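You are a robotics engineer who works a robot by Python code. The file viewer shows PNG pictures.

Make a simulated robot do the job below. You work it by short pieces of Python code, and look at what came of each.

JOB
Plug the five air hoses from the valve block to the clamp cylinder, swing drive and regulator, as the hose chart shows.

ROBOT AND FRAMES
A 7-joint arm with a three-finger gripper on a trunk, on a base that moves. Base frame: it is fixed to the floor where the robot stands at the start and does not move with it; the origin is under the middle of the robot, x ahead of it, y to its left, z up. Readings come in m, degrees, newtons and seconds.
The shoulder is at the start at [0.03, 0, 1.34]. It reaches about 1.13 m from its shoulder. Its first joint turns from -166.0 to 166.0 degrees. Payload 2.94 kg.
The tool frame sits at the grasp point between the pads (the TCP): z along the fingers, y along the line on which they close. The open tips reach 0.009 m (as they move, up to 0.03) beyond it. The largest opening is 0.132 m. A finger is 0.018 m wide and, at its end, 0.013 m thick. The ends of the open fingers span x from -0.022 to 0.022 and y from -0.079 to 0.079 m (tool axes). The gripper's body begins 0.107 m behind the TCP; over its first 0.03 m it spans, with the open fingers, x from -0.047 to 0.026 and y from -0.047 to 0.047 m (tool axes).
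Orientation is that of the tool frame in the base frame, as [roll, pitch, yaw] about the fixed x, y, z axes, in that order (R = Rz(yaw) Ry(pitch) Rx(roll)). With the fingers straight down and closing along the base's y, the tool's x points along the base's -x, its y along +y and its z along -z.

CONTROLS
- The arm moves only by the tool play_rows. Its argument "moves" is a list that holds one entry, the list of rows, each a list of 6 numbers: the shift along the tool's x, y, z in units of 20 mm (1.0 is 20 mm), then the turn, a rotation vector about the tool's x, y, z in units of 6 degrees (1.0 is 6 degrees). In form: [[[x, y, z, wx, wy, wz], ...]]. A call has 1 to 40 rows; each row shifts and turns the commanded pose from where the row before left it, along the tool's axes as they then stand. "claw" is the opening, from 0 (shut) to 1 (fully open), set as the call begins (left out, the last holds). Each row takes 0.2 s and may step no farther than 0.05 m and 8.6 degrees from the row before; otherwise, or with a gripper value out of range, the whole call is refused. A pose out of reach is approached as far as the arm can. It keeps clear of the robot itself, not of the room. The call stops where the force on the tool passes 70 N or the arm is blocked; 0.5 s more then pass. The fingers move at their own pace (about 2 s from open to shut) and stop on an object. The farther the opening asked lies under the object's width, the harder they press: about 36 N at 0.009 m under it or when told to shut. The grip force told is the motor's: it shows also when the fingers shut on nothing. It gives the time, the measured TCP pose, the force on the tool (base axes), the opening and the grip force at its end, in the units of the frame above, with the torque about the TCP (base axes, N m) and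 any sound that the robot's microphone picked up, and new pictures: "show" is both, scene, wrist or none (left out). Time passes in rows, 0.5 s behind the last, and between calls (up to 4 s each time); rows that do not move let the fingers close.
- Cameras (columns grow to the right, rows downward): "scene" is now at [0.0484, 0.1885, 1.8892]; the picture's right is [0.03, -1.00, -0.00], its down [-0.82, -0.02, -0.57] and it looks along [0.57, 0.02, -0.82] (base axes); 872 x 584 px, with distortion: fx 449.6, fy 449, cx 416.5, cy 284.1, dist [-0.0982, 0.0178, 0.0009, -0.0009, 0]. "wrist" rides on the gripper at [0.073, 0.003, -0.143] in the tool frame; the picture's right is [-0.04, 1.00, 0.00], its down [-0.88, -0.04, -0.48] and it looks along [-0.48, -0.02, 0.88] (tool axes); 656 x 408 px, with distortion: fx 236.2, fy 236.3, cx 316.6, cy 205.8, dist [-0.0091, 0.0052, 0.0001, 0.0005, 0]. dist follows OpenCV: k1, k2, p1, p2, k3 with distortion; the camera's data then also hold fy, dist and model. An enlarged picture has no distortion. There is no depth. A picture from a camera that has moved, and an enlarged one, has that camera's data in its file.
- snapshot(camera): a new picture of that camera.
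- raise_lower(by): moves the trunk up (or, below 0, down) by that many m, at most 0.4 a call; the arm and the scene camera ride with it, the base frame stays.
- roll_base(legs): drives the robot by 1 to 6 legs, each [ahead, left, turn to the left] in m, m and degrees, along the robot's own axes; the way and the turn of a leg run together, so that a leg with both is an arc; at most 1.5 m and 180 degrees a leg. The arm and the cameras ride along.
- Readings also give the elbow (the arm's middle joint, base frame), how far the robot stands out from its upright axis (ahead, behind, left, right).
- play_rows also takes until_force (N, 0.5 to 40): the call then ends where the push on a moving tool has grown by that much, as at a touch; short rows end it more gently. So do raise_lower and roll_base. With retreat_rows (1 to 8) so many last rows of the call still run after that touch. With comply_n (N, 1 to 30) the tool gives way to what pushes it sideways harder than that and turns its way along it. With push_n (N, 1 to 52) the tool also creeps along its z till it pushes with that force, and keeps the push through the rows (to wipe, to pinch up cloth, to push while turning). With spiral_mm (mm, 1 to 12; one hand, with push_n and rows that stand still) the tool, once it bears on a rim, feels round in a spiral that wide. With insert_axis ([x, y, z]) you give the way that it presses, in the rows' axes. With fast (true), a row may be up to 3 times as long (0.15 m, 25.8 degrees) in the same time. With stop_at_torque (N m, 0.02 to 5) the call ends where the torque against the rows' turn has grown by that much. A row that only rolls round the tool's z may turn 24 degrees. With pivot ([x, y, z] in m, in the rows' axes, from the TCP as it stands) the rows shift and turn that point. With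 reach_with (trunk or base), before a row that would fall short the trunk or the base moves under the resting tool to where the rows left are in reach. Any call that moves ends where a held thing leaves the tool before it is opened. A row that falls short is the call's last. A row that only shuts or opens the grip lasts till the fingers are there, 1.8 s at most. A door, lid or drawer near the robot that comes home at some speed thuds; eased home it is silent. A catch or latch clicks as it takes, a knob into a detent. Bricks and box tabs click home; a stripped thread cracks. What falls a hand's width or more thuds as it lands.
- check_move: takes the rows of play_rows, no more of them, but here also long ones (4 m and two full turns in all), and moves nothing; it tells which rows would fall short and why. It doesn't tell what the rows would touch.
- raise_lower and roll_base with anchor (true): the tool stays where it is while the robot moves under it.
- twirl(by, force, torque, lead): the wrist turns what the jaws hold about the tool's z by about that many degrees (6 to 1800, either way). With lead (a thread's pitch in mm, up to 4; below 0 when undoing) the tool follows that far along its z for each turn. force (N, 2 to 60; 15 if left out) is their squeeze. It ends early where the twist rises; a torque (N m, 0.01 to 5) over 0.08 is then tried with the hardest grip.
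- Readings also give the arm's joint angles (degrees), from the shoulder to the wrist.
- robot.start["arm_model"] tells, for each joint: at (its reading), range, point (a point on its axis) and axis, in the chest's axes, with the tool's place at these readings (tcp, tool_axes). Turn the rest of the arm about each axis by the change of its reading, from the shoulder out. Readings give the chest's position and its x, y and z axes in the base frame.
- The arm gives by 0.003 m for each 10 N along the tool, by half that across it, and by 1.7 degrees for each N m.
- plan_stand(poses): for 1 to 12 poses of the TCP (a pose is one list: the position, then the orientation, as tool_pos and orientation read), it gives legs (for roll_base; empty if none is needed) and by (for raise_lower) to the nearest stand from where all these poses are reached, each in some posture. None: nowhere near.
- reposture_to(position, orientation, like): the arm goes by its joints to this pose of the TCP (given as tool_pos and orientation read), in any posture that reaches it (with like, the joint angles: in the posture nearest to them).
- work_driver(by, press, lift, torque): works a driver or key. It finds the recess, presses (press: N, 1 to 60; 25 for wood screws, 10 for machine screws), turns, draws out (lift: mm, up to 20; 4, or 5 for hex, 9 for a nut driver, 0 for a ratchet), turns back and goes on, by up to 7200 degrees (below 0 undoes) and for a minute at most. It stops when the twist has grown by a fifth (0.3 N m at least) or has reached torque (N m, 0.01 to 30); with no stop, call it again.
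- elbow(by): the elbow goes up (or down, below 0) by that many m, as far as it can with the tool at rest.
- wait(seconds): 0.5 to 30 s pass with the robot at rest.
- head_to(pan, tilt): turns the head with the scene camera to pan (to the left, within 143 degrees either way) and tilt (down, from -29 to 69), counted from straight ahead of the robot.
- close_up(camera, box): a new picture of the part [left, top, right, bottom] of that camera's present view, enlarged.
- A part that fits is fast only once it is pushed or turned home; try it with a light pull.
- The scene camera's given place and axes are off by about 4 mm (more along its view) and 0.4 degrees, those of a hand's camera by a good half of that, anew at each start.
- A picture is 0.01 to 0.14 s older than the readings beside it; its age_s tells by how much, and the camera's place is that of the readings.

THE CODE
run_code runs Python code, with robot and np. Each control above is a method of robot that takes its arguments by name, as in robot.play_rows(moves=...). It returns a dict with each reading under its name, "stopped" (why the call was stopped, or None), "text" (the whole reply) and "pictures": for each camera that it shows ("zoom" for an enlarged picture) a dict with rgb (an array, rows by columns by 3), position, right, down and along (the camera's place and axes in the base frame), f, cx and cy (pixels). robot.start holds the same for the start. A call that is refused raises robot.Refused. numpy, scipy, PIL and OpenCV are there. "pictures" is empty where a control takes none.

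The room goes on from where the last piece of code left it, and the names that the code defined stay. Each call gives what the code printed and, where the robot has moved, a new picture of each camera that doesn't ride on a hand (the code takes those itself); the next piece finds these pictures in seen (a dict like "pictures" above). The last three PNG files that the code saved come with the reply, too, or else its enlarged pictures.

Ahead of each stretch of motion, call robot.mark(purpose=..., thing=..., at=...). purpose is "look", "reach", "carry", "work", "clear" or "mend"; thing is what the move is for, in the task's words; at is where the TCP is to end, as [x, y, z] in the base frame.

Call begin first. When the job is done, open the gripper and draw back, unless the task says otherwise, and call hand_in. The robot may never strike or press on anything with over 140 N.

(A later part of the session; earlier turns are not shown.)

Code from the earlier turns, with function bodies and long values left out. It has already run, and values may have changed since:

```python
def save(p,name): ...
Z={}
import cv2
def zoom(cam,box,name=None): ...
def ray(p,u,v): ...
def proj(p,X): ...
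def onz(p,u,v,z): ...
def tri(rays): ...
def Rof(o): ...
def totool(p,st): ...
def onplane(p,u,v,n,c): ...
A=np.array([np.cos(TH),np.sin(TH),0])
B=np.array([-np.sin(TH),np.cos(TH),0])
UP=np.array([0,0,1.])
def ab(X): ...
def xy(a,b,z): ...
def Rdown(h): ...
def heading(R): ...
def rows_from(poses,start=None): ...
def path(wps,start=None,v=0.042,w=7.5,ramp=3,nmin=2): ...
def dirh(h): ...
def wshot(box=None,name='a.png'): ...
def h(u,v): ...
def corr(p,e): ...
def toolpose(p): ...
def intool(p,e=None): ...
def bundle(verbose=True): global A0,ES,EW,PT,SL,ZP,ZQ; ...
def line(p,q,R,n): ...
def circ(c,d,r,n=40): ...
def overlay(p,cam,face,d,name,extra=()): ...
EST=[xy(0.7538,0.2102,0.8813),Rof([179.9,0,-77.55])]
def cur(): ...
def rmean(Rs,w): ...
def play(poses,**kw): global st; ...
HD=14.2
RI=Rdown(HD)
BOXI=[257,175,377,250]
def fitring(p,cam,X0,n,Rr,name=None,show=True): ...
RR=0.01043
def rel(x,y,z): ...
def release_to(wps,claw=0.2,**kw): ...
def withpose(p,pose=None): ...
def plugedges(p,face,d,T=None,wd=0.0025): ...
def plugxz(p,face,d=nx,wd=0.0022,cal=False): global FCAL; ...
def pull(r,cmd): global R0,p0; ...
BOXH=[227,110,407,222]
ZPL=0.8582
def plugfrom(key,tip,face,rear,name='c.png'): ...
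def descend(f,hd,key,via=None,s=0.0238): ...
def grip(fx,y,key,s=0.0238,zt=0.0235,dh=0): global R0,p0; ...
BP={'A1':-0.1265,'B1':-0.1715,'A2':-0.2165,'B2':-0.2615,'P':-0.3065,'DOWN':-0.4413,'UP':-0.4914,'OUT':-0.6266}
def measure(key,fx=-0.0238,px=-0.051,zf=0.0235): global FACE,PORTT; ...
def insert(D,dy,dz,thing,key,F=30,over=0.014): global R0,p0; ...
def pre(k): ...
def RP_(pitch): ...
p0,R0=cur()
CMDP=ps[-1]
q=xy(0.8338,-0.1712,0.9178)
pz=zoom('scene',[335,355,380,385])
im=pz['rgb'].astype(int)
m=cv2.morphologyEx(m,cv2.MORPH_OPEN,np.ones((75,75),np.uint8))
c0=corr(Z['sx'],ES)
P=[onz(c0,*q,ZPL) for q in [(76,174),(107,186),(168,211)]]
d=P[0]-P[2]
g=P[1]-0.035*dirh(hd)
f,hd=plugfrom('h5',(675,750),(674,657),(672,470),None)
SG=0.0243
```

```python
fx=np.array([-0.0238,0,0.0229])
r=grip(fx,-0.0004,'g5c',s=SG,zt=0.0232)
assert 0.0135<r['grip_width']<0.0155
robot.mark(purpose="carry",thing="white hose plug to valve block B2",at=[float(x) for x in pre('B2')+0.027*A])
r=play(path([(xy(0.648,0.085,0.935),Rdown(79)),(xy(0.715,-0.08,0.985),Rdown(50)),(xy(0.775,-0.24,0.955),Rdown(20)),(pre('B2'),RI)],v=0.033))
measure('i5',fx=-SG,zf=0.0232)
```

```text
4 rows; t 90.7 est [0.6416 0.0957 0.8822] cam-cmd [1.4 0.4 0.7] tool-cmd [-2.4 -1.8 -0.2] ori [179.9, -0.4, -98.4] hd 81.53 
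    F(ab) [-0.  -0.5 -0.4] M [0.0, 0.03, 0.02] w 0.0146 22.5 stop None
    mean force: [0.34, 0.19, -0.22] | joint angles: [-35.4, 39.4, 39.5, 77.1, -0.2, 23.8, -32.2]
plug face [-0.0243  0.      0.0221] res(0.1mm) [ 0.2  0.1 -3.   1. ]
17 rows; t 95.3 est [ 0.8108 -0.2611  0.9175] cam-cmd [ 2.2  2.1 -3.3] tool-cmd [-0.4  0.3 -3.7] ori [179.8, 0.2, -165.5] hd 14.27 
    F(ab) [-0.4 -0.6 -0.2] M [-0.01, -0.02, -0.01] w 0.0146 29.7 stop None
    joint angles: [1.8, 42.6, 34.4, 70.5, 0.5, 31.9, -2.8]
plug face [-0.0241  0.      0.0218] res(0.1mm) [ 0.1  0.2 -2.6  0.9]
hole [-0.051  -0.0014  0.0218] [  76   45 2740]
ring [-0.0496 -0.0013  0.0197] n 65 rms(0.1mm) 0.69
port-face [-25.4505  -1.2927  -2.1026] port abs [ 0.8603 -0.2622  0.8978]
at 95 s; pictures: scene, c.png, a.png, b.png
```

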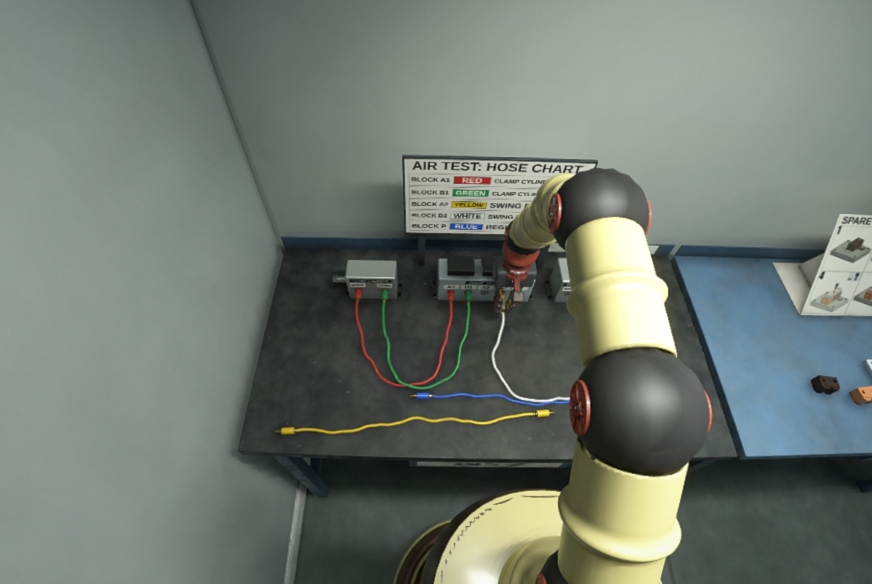

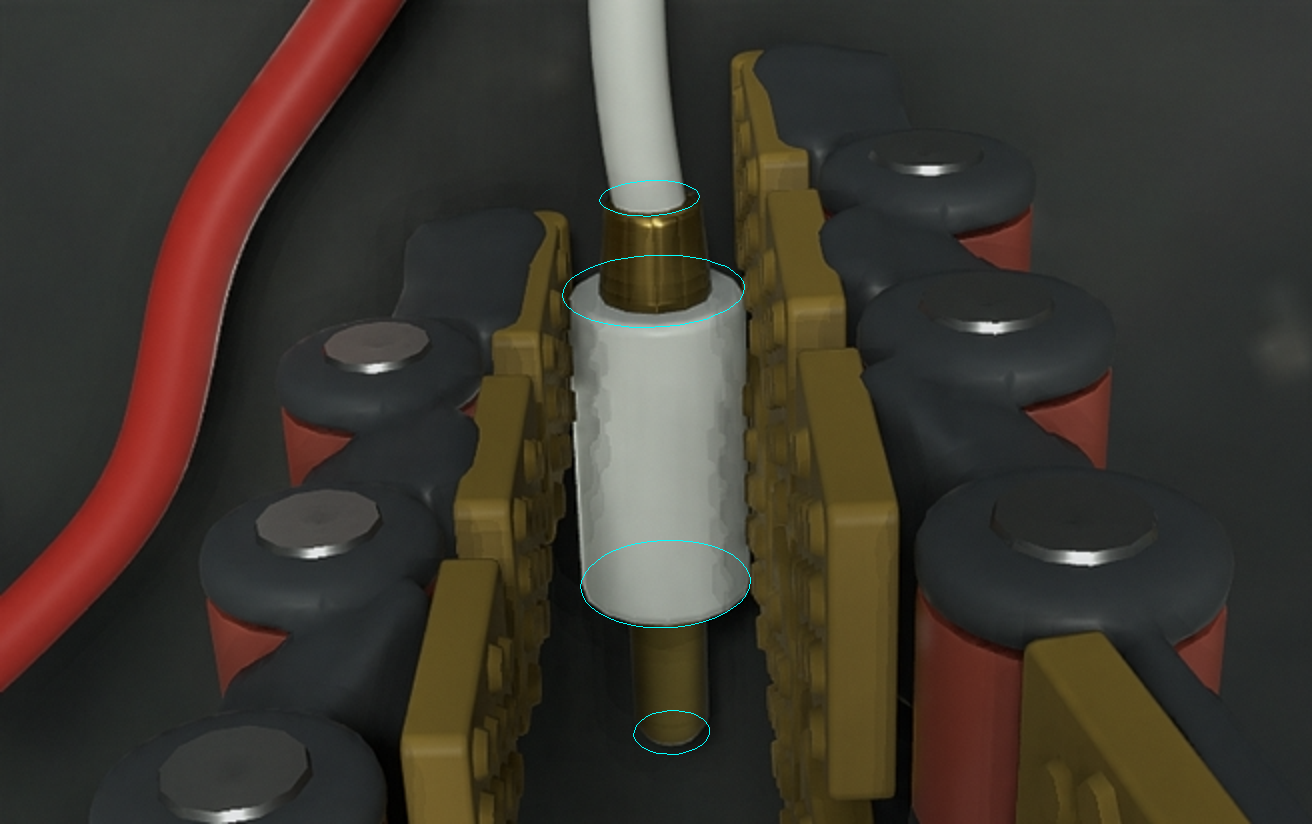

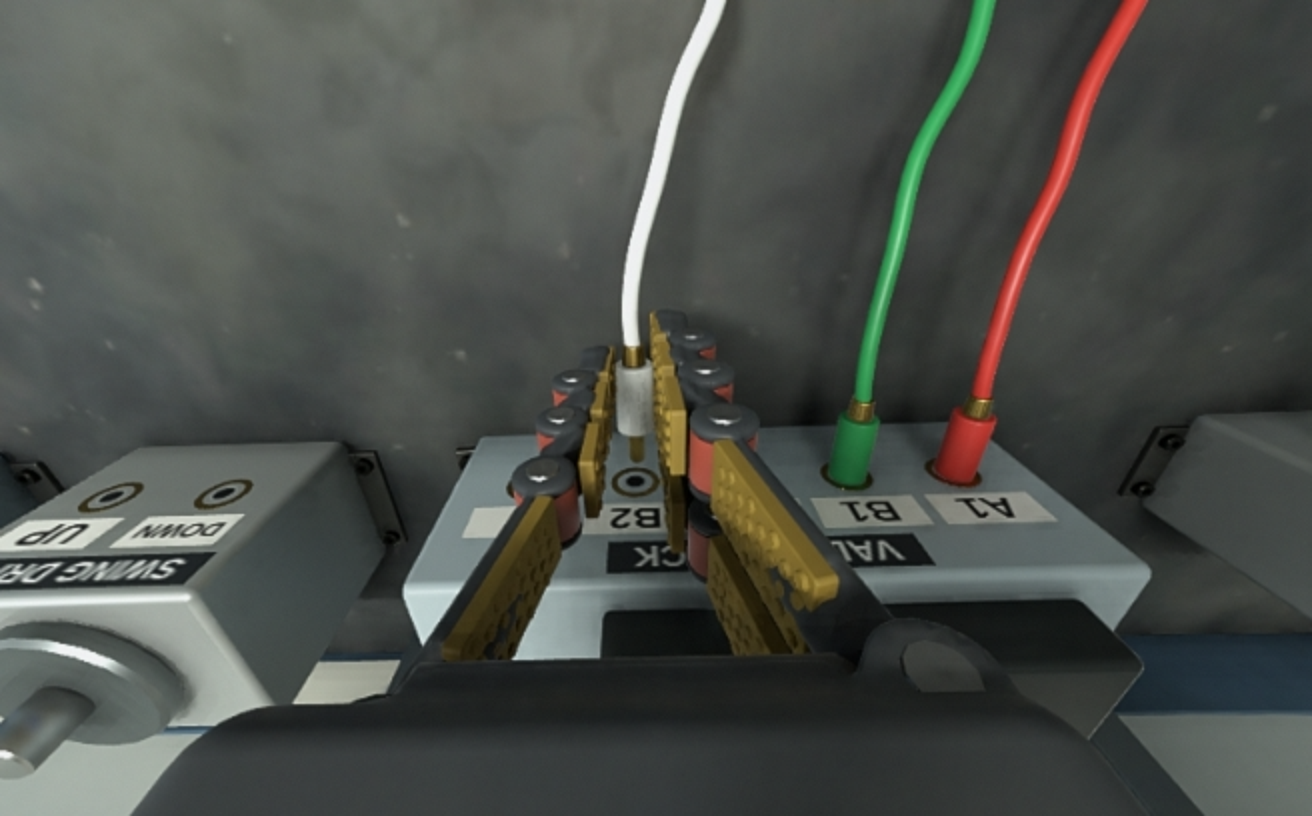

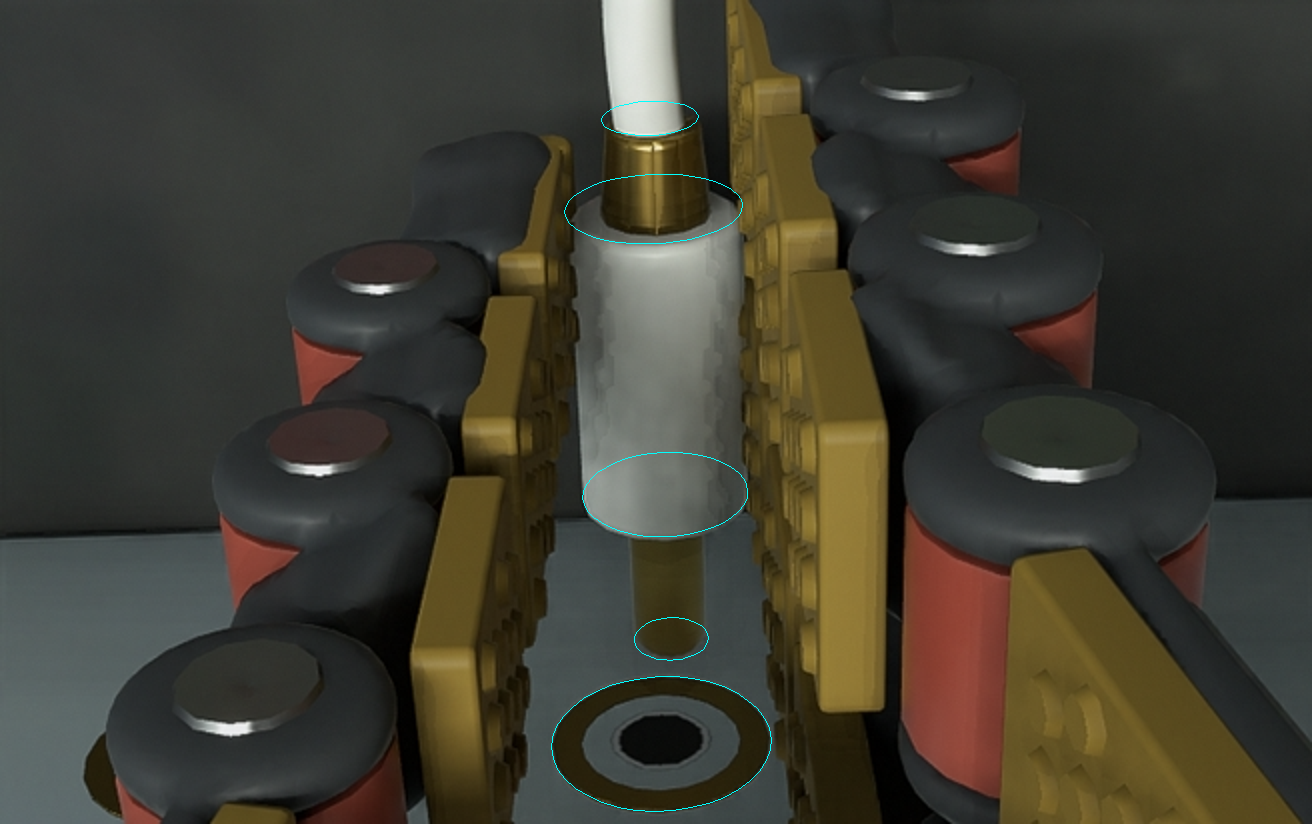

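```python
def insert(D,dy,dz,thing,key,over=0.016):
    global p0,R0,CMDP
    p0,R0=cur(); ps0=p0.copy()
    def at(x,up=0): return ps0+x*dirh(HD)+dy*dirh(HD+90)+(up-dz)*UP
    robot.mark(purpose="work",thing=thing,at=[float(x) for x in at(D)])
    gap=D-0.016
    ps=[(ps0+0.7*(at(gap*0.5)-ps0),RI),(at(gap*0.75),RI)]+line(at(gap*0.75),at(D-0.004),RI,6)
    n=10
    ps+=[(at(D-0.004+(over+0.004)*(i+1)/n,0.0006*(i+1)/n),RP_(1.8*(i+1)/n)) for i in range(n)]
    r=play(ps,until_force=40); act=EST[0].copy(); CMDP=ps[-1]
    print('went',round((act-ps0)@A,4),'of',round(D,4))
    Z[key]=wshot(BOXI,'a.png')
    if 'snap' in r['text'] and r['stopped'] is None:
        EST[0],EST[1]=CMDP[0].copy(),CMDP[1].copy()
        q=at((act-ps0)@dirh(HD)-0.0042,-0.0005)
        r=play(path([(q,RI)],v=0.006,ramp=1)); EST[0]=q; EST[1]=RI.copy()
        Z[key+'p']=wshot(BOXI,'b.png')
    else: print('NO SNAP or stopped')
    return r
EST[0][2]=0.9155
r=insert(0.0255,-0.0011,-0.0025,"white hose plug into valve block B2, then a light pull",'j5')
```

```text
18 rows; t 99.4 est [ 0.8377 -0.2617  0.9172] cam-cmd [-13.3   0.8  -1.2] tool-cmd [-15.8  -0.   -1.6] ori [180.0, -0.2, -165.7] hd 14.26 
    F(ab) [-26.9   1.7   5.5] M [-0.1, 0.67, 0.12] w 0.0146 29.8 stop None
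    joint angles: [1.8, 47.4, 31.3, 65.0, 0.1, 36.5, -2.3] | heard: snap
went 0.0269 of 0.0255
4 rows; t 100.4 est [ 0.8346 -0.262   0.9173] cam-cmd [ 4.7  1.1 -1.1] tool-cmd [ 2.6 -0.2 -0.5] ori [179.7, 0.4, -165.3] hd 14.33 
    F(ab) [ 7.3  4.5 -3.8] M [0.13, 0.0, 0.09] w 0.0146 29.9 stop None
    joint angles: [2.0, 45.2, 32.4, 67.1, 0.6, 34.3, -3.2]
at 100 s; pictures: scene, a.png, b.png
```

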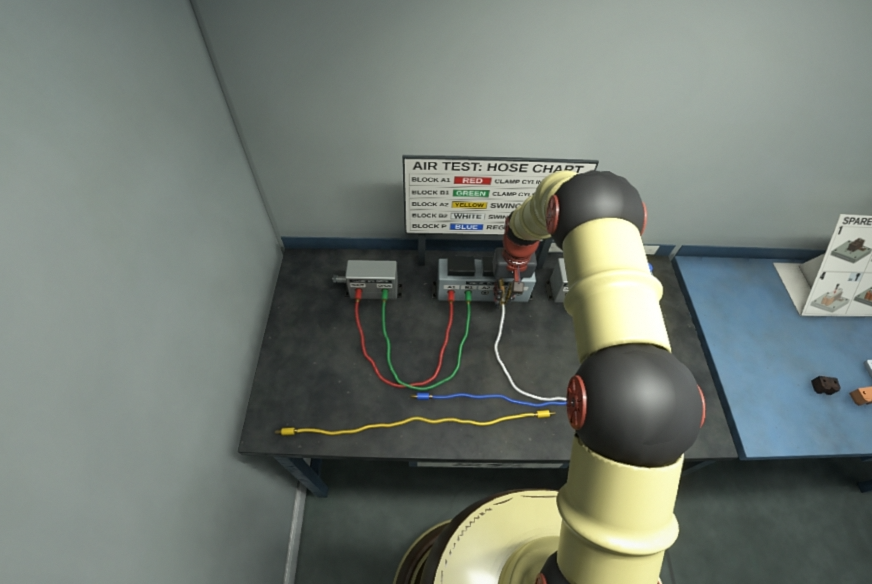

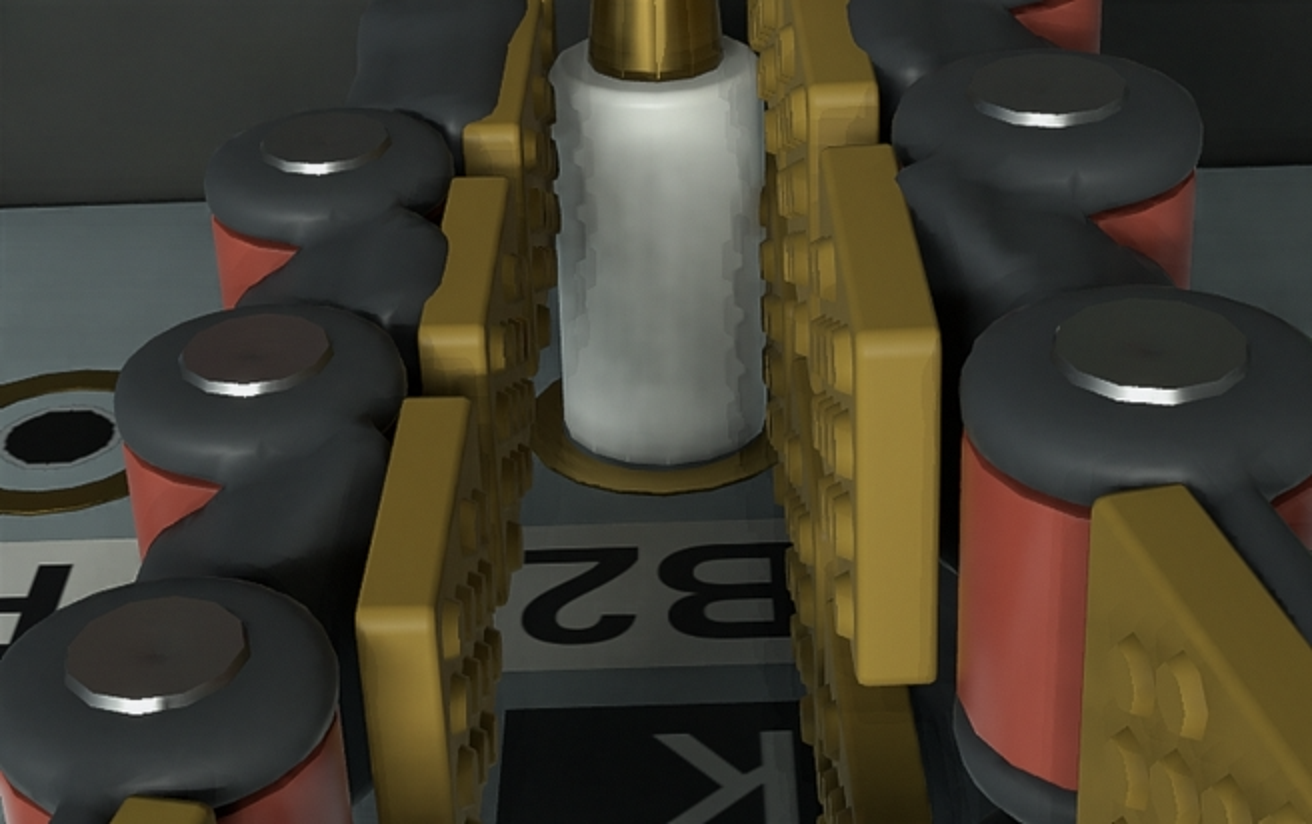

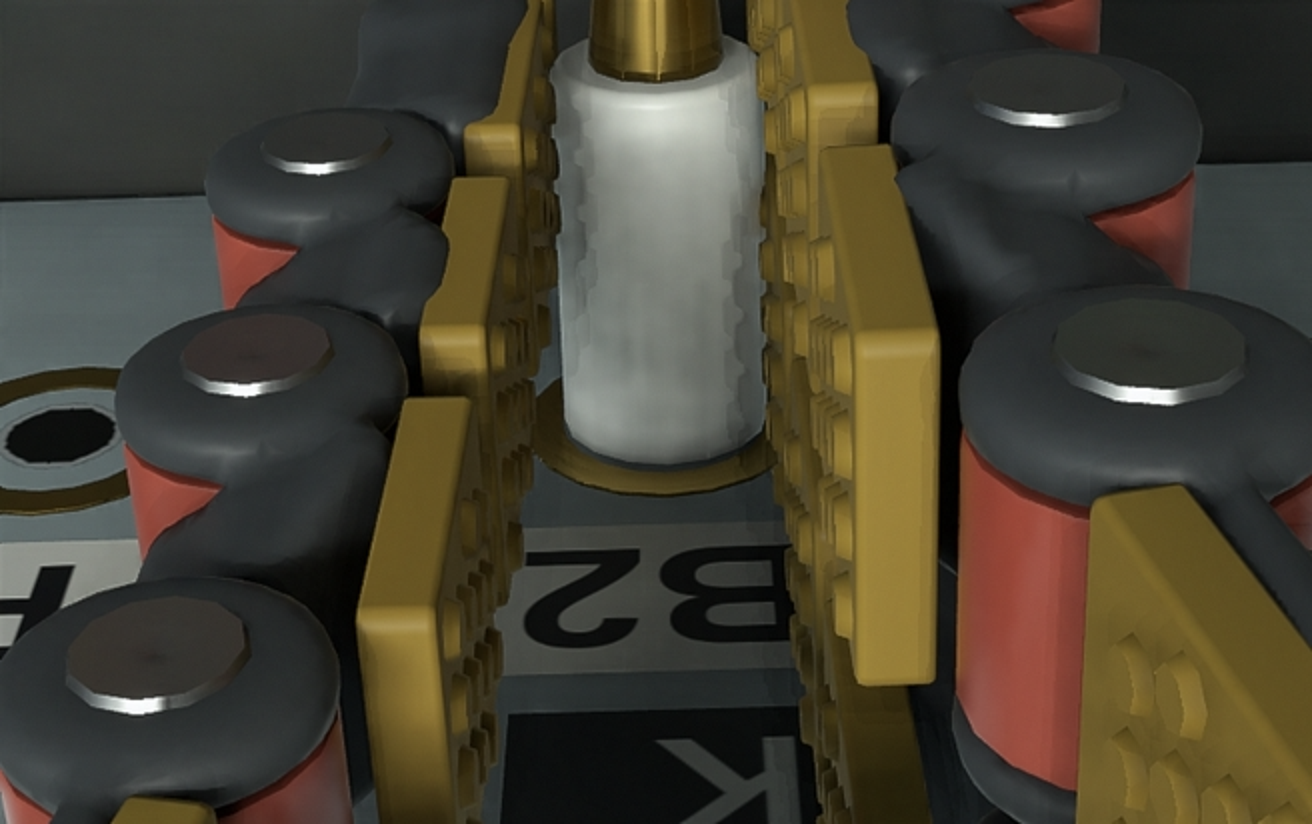

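```python
robot.mark(purpose="clear",thing="white plug in B2",at=[float(x) for x in xy(0.82,-0.262,0.955)])
robot.mark(purpose="reach",thing="white hose, right plug",at=[float(x) for x in xy(0.635,-0.59,0.882)])
r=release_to([(xy(0.78,-0.315,0.962),Rdown(2)),(xy(0.665,-0.51,0.955),Rdown(-58)),(xy(0.635,-0.565,0.932),Rdown(-68))])
Z['h6f']=wshot(None,'a.png'); Z['h6']=wshot(BOXH,'b.png')
```

```text
15 rows; t 105.4 est [ 0.6343 -0.5644  0.9317] cam-cmd [-2.3  2.3 -0.7] tool-cmd [-2.6  1.6 -1.5] ori [179.8, -0.1, 112.0] hd -68.01 
    F(ab) [-0.8  0.3 -0.3] M [-0.04, -0.02, 0.01] w 0.0266 0.1 stop None
    joint angles: [35.0, 32.3, 39.9, 82.5, 0.7, 24.9, 46.2]
at 105 s; pictures: scene, a.png, b.png
```

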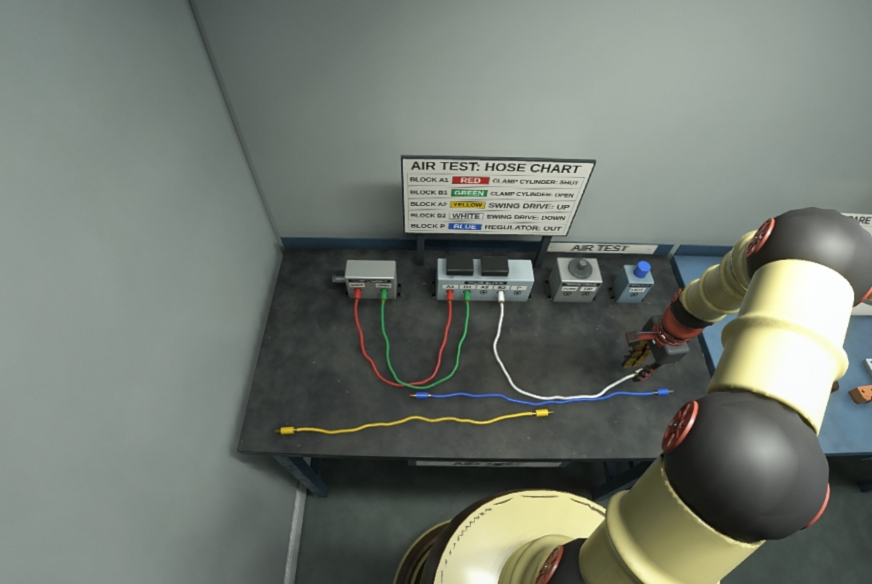

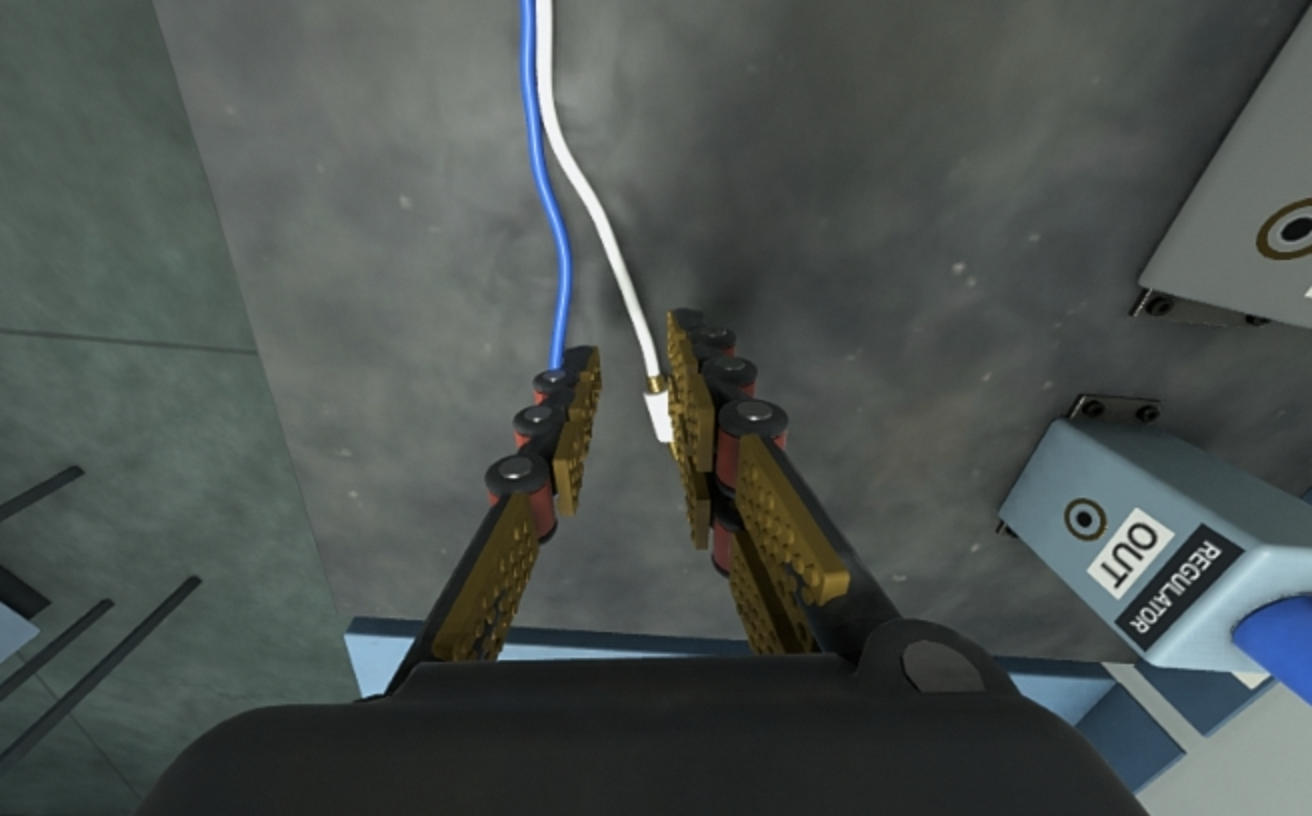

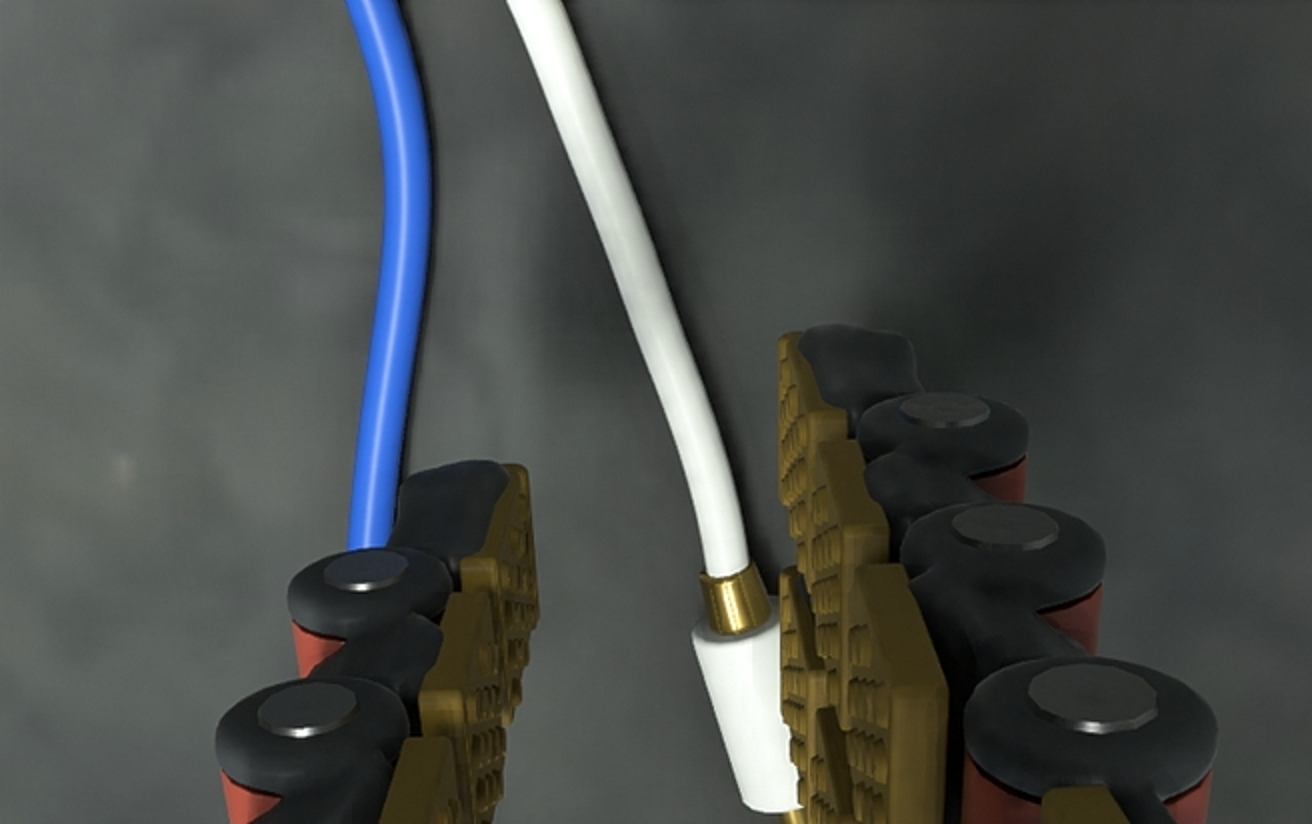

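```python
c=withpose(Z['h6']); rear=onz(c,*h(741,622),ZPL); e0=onz(c,*h(692,640),ZPL); e1=onz(c,*h(742,795),ZPL)
d=e1-e0; d/=np.linalg.norm(d); hd=np.degrees(np.arctan2(d[1],d[0])); f=rear+0.028*d; print(ab(f),hd)
overlay(Z['h6'],c,f,d,'a.png')
c=withpose(Z['h6f']); u,v=h(1085,519); pz=wshot([u-40,v-25,u+40,v+25],None); cz=withpose(pz)
X=fitring(pz,cz,onplane(c,u,v,A,0.862),dirh(HD),RR,show=False); print('OUT',ab(X),ab(onplane(c,u,v,A,0.862)))
fx=descend(f,hd,'g6',s=SG+0.001)
```

```text
[ 0.66   -0.6213  0.8582] -53.57433212907135
OUT [ 0.8644 -0.6271  0.8945] [ 0.862  -0.6253  0.8963]
7 rows; t 107.2 est [ 0.6506 -0.5978  0.8814] cam-cmd [0.6 0.7 0.1] tool-cmd [ 1.   0.2 -0.6] ori [179.8, -0.1, 126.3] hd -53.61 
    F(ab) [-0.5  0.2 -1.4] M [0.0, -0.02, 0.01] w 0.0266 0.1 stop None
    joint angles: [36.6, 41.6, 38.2, 74.1, 0.6, 25.8, 30.5]
plug face [-0.0219  0.      0.0223] res(0.1mm) [ 0.3 -0.  -4.2  1.1]
at 107 s; pictures: scene, a.png, b.png
```

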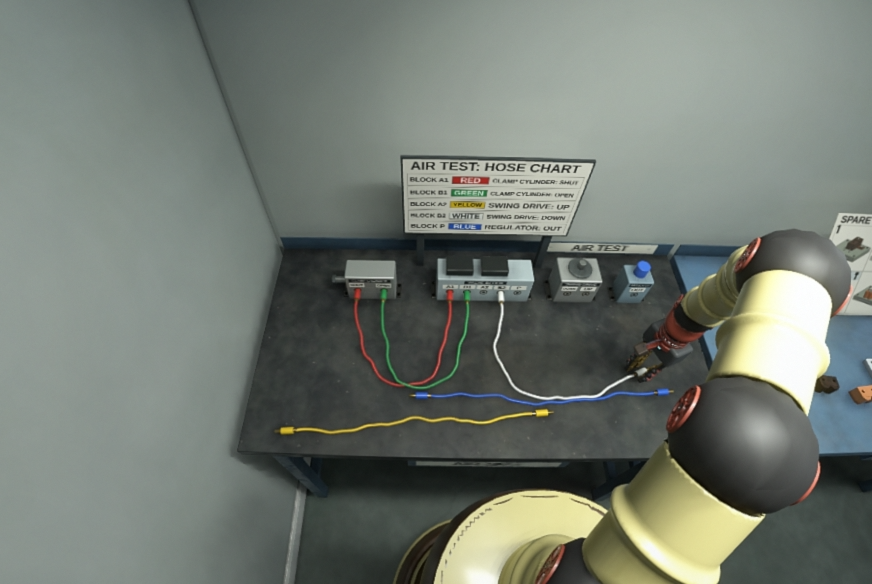

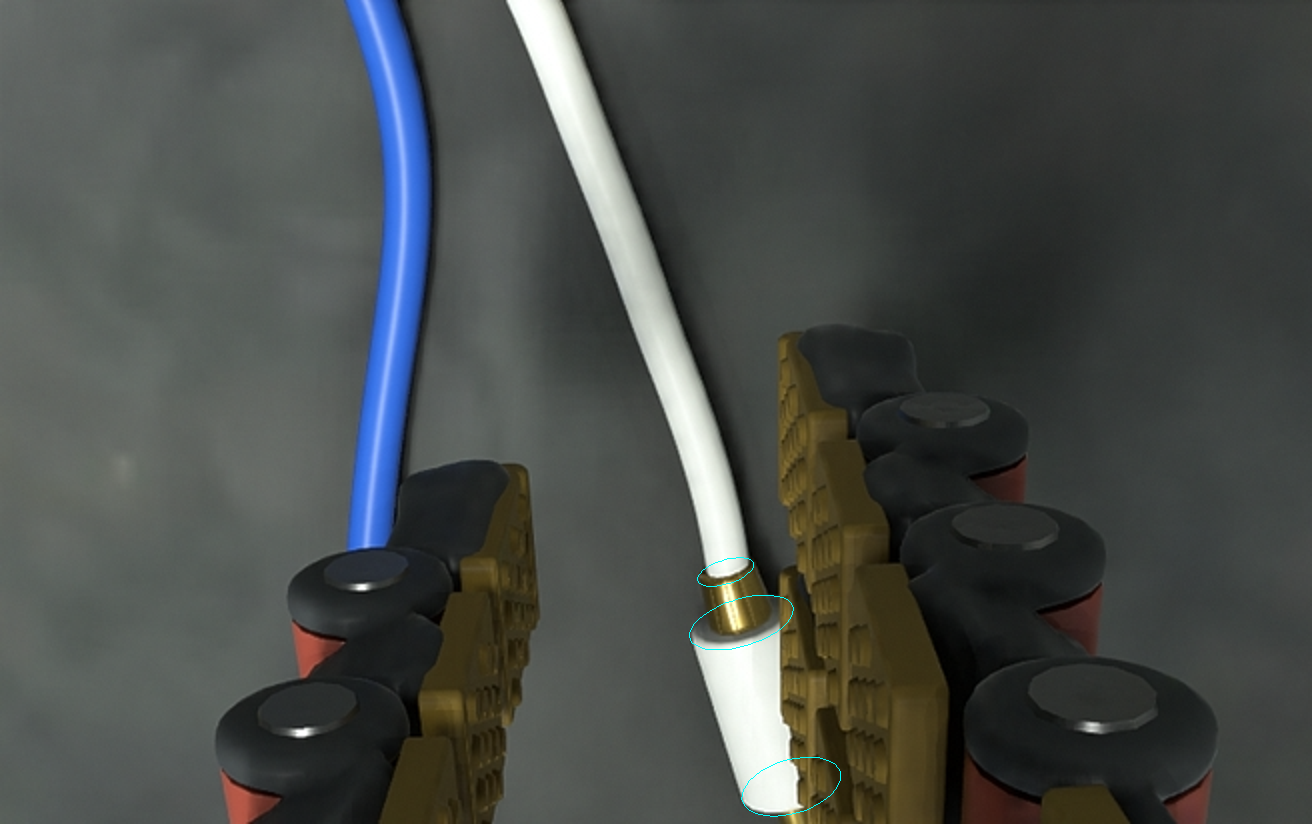

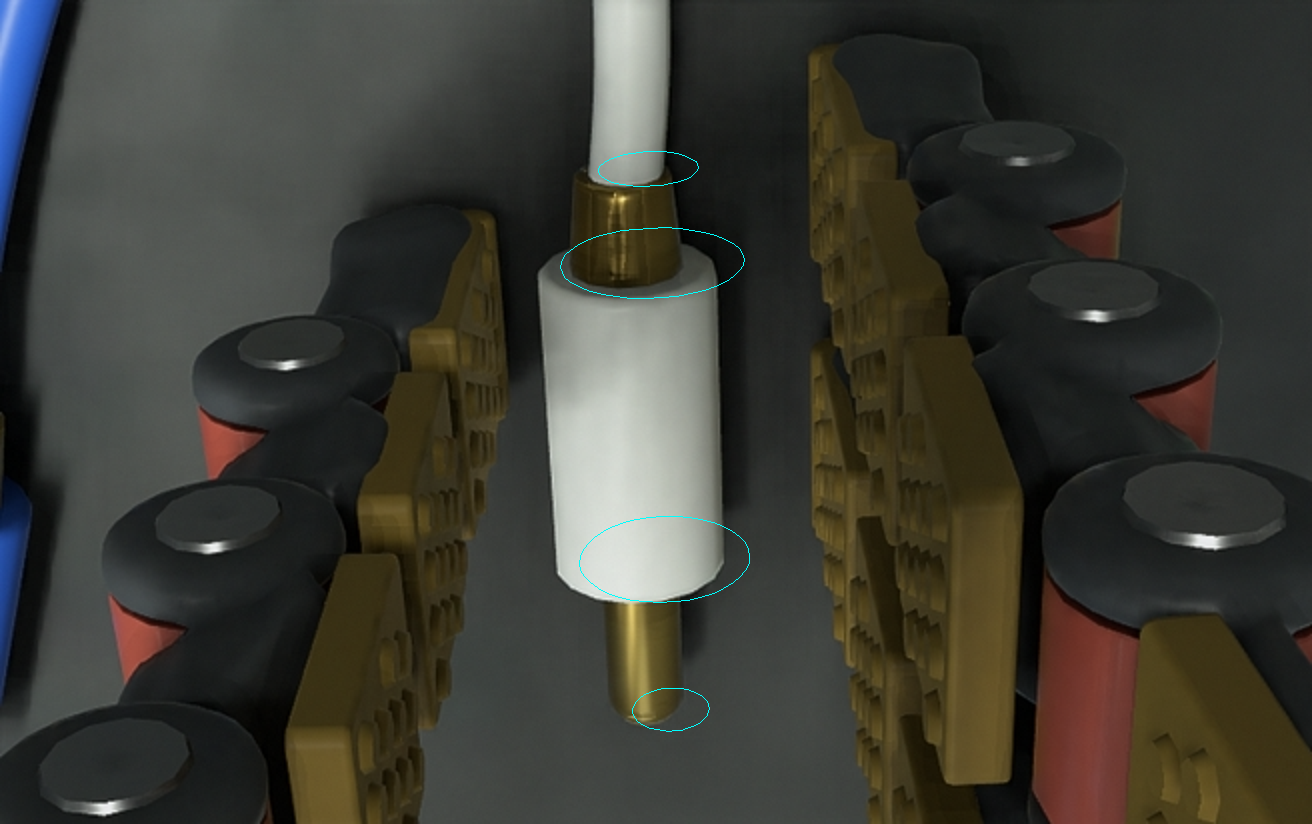

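```python
fx=np.array([-0.0223,0,0.0226])
r=grip(fx,-0.0021,'g6c',s=SG,zt=0.023)
assert 0.0135<r['grip_width']<0.0155
BP['DOWN']=-0.4422; BP['UP']=-0.4922; BP['OUT']=-0.627
robot.mark(purpose="carry",thing="white hose plug to swing drive DOWN",at=[float(x) for x in pre('DOWN')+0.027*A])
r=play(path([(xy(0.662,-0.593,0.91),Rdown(-50)),(xy(0.785,-0.50,0.925),Rdown(-8)),(pre('DOWN')+0.001*A,RI)],v=0.03))
measure('i6',fx=-SG,zf=0.023)
```

```text
4 rows; t 108.0 est [ 0.6479 -0.5969  0.8817] cam-cmd [ 0.7  0.2 -0.6] tool-cmd [-0.6 -0.9 -0.5] ori [179.9, -0.2, 126.3] hd -53.65 
    F(ab) [ 0.3  1.1 -0.9] M [-0.02, -0.01, -0.02] w 0.0148 19.5 stop None
    mean force: [-0.21, -0.25, 0.43] | joint angles: [36.7, 41.3, 38.4, 74.6, 0.6, 25.5, 30.3]
plug face [-0.0242  0.      0.0217] res(0.1mm) [-0.1  0.3 -0.8  0.5]
13 rows; t 111.0 est [ 0.8114 -0.4422  0.9193] cam-cmd [0.6 1.3 2.6] tool-cmd [-1.  -1.2  2.5] ori [-179.9, 0.0, -165.9] hd 14.18 
    F(ab) [ 0.6 -0.  -0.8] M [0.01, 0.0, -0.02] w 0.0148 31.6 stop None
    joint angles: [17.4, 46.1, 31.7, 65.9, -0.1, 35.8, -17.7]
plug face [-0.0225  0.      0.0179] res(0.1mm) [-1.5  0.9  6.2 -1.5]
hole [-0.051   0.0011  0.0262] [  74   43 2526]
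ring [-0.0501  0.0012  0.0248] n 49 rms(0.1mm) 0.54
port-face [-27.545    1.1645   6.9022] port abs [ 0.8615 -0.4409  0.8945]
at 111 s; pictures: scene, c.png, a.png, b.png
```

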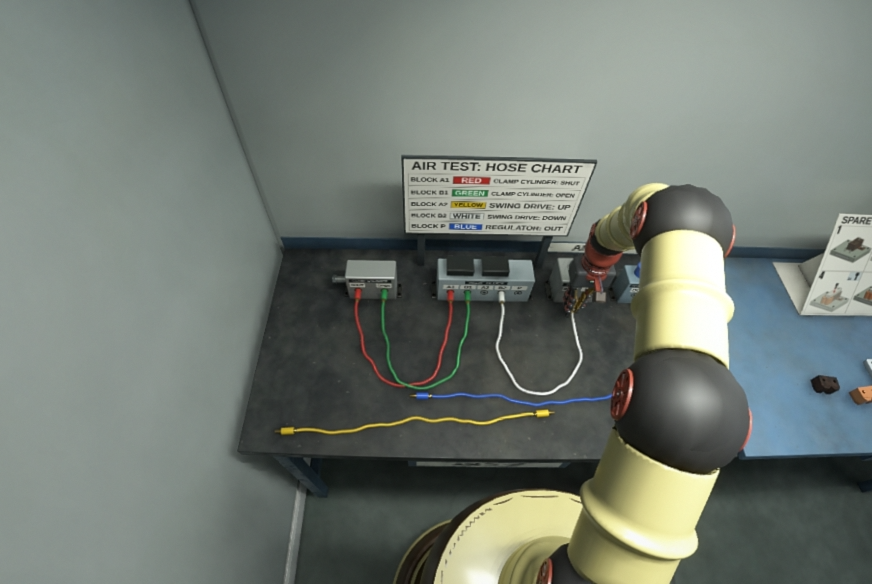

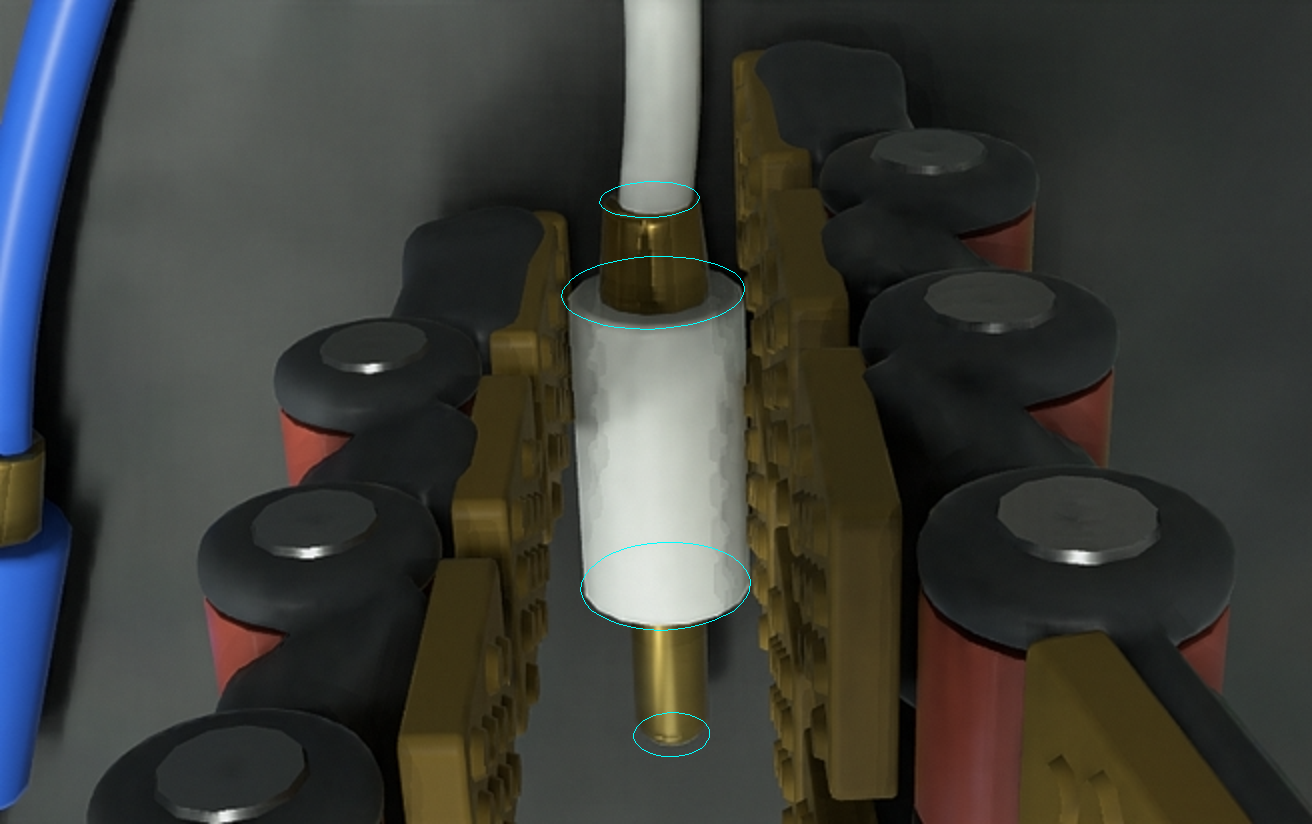

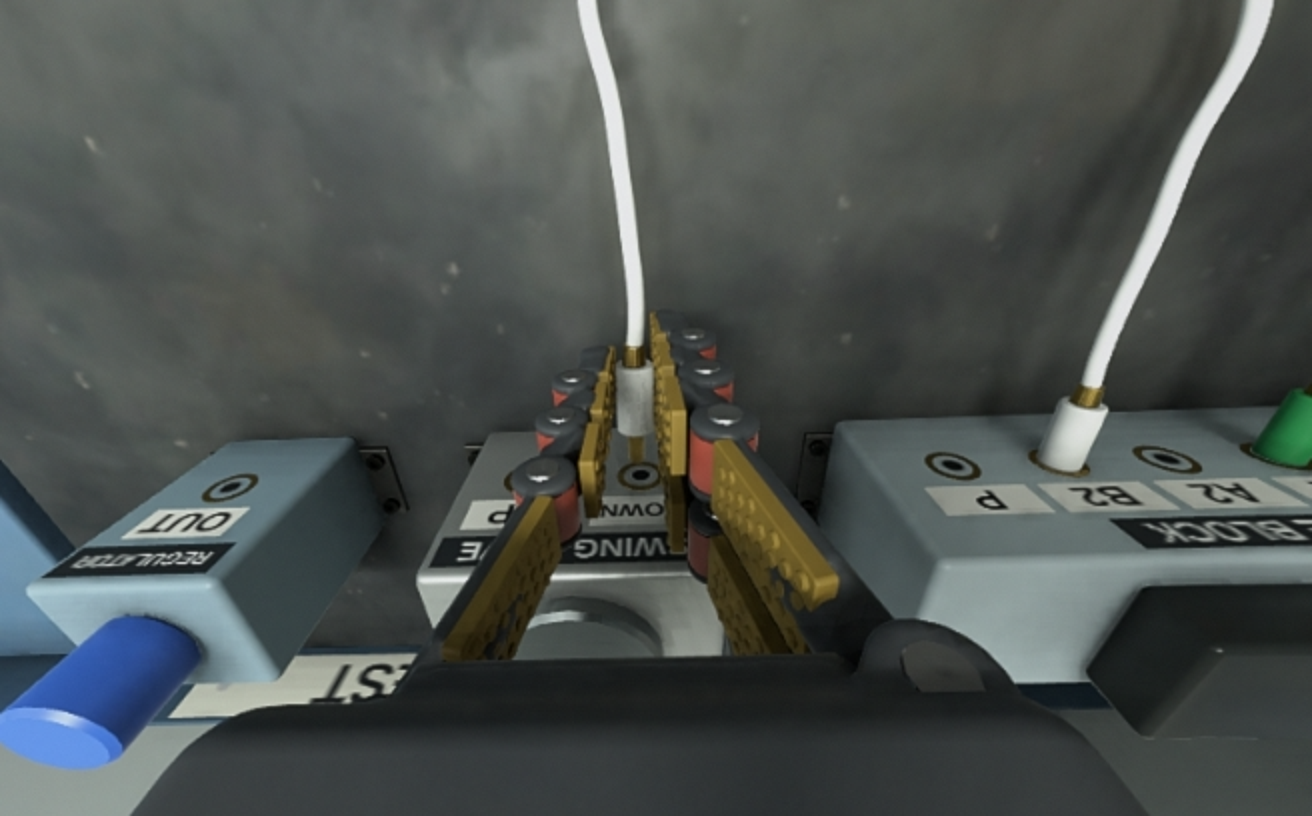

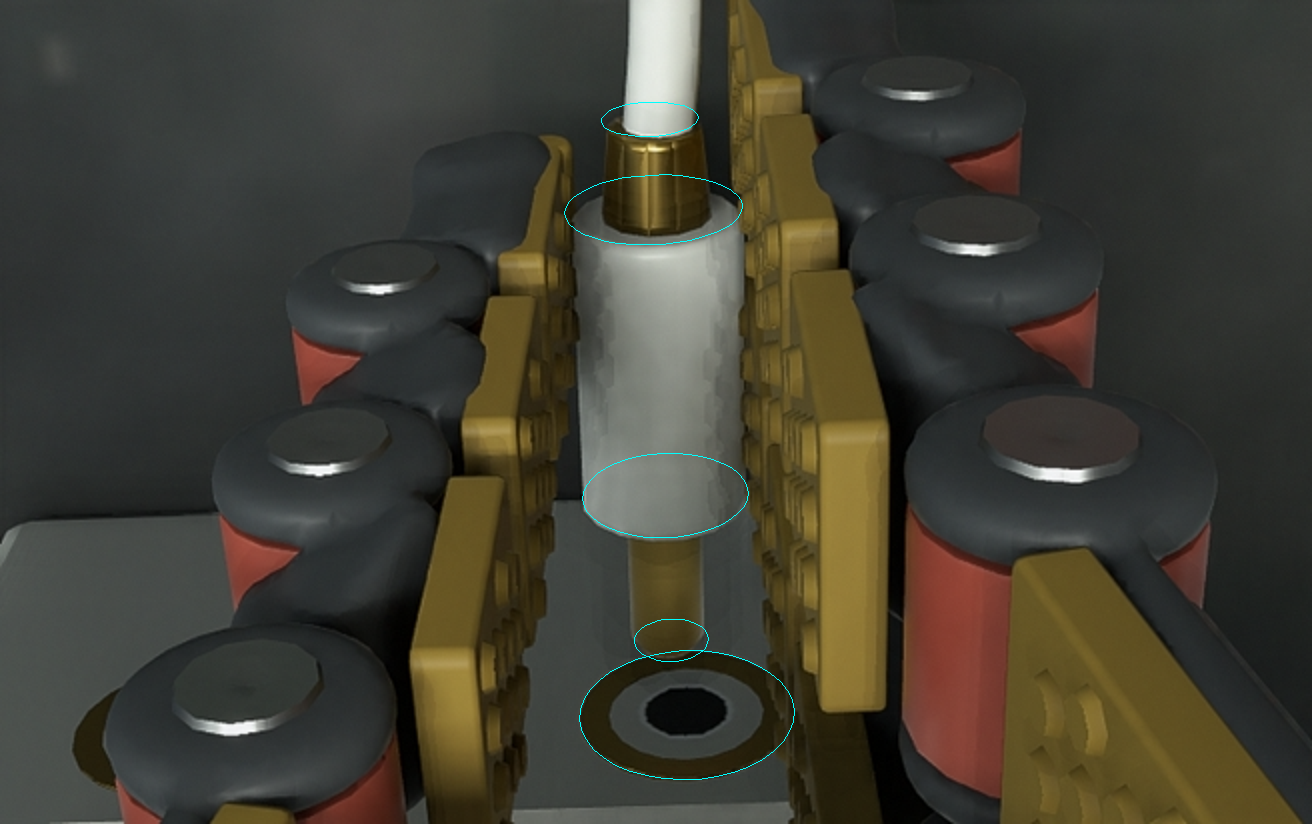

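```python
EST[0][2]=0.9203
r=insert(0.0258,0.0014,0.0024,"white hose plug into swing drive DOWN, then a light pull",'j6')
Z['sx']=zoom('scene',[375,360,495,440],'c.png')
```

```text
18 rows; t 114.9 est [ 0.834  -0.4407  0.9133] cam-cmd [-19.5  -0.1  -5.6] tool-cmd [-19.1  -0.1  -4.9] ori [179.6, -1.0, -165.6] hd 14.26 
    F(ab) [-37.9  -3.    6.3] M [-0.24, 0.8, -0.02] w 0.0148 31.2 stop None
    joint angles: [16.6, 52.2, 28.4, 59.6, 0.1, 40.9, -17.1]
went 0.0225 of 0.0258
NO SNAP or stopped
at 115 s; pictures: scene, a.png, c.png
```

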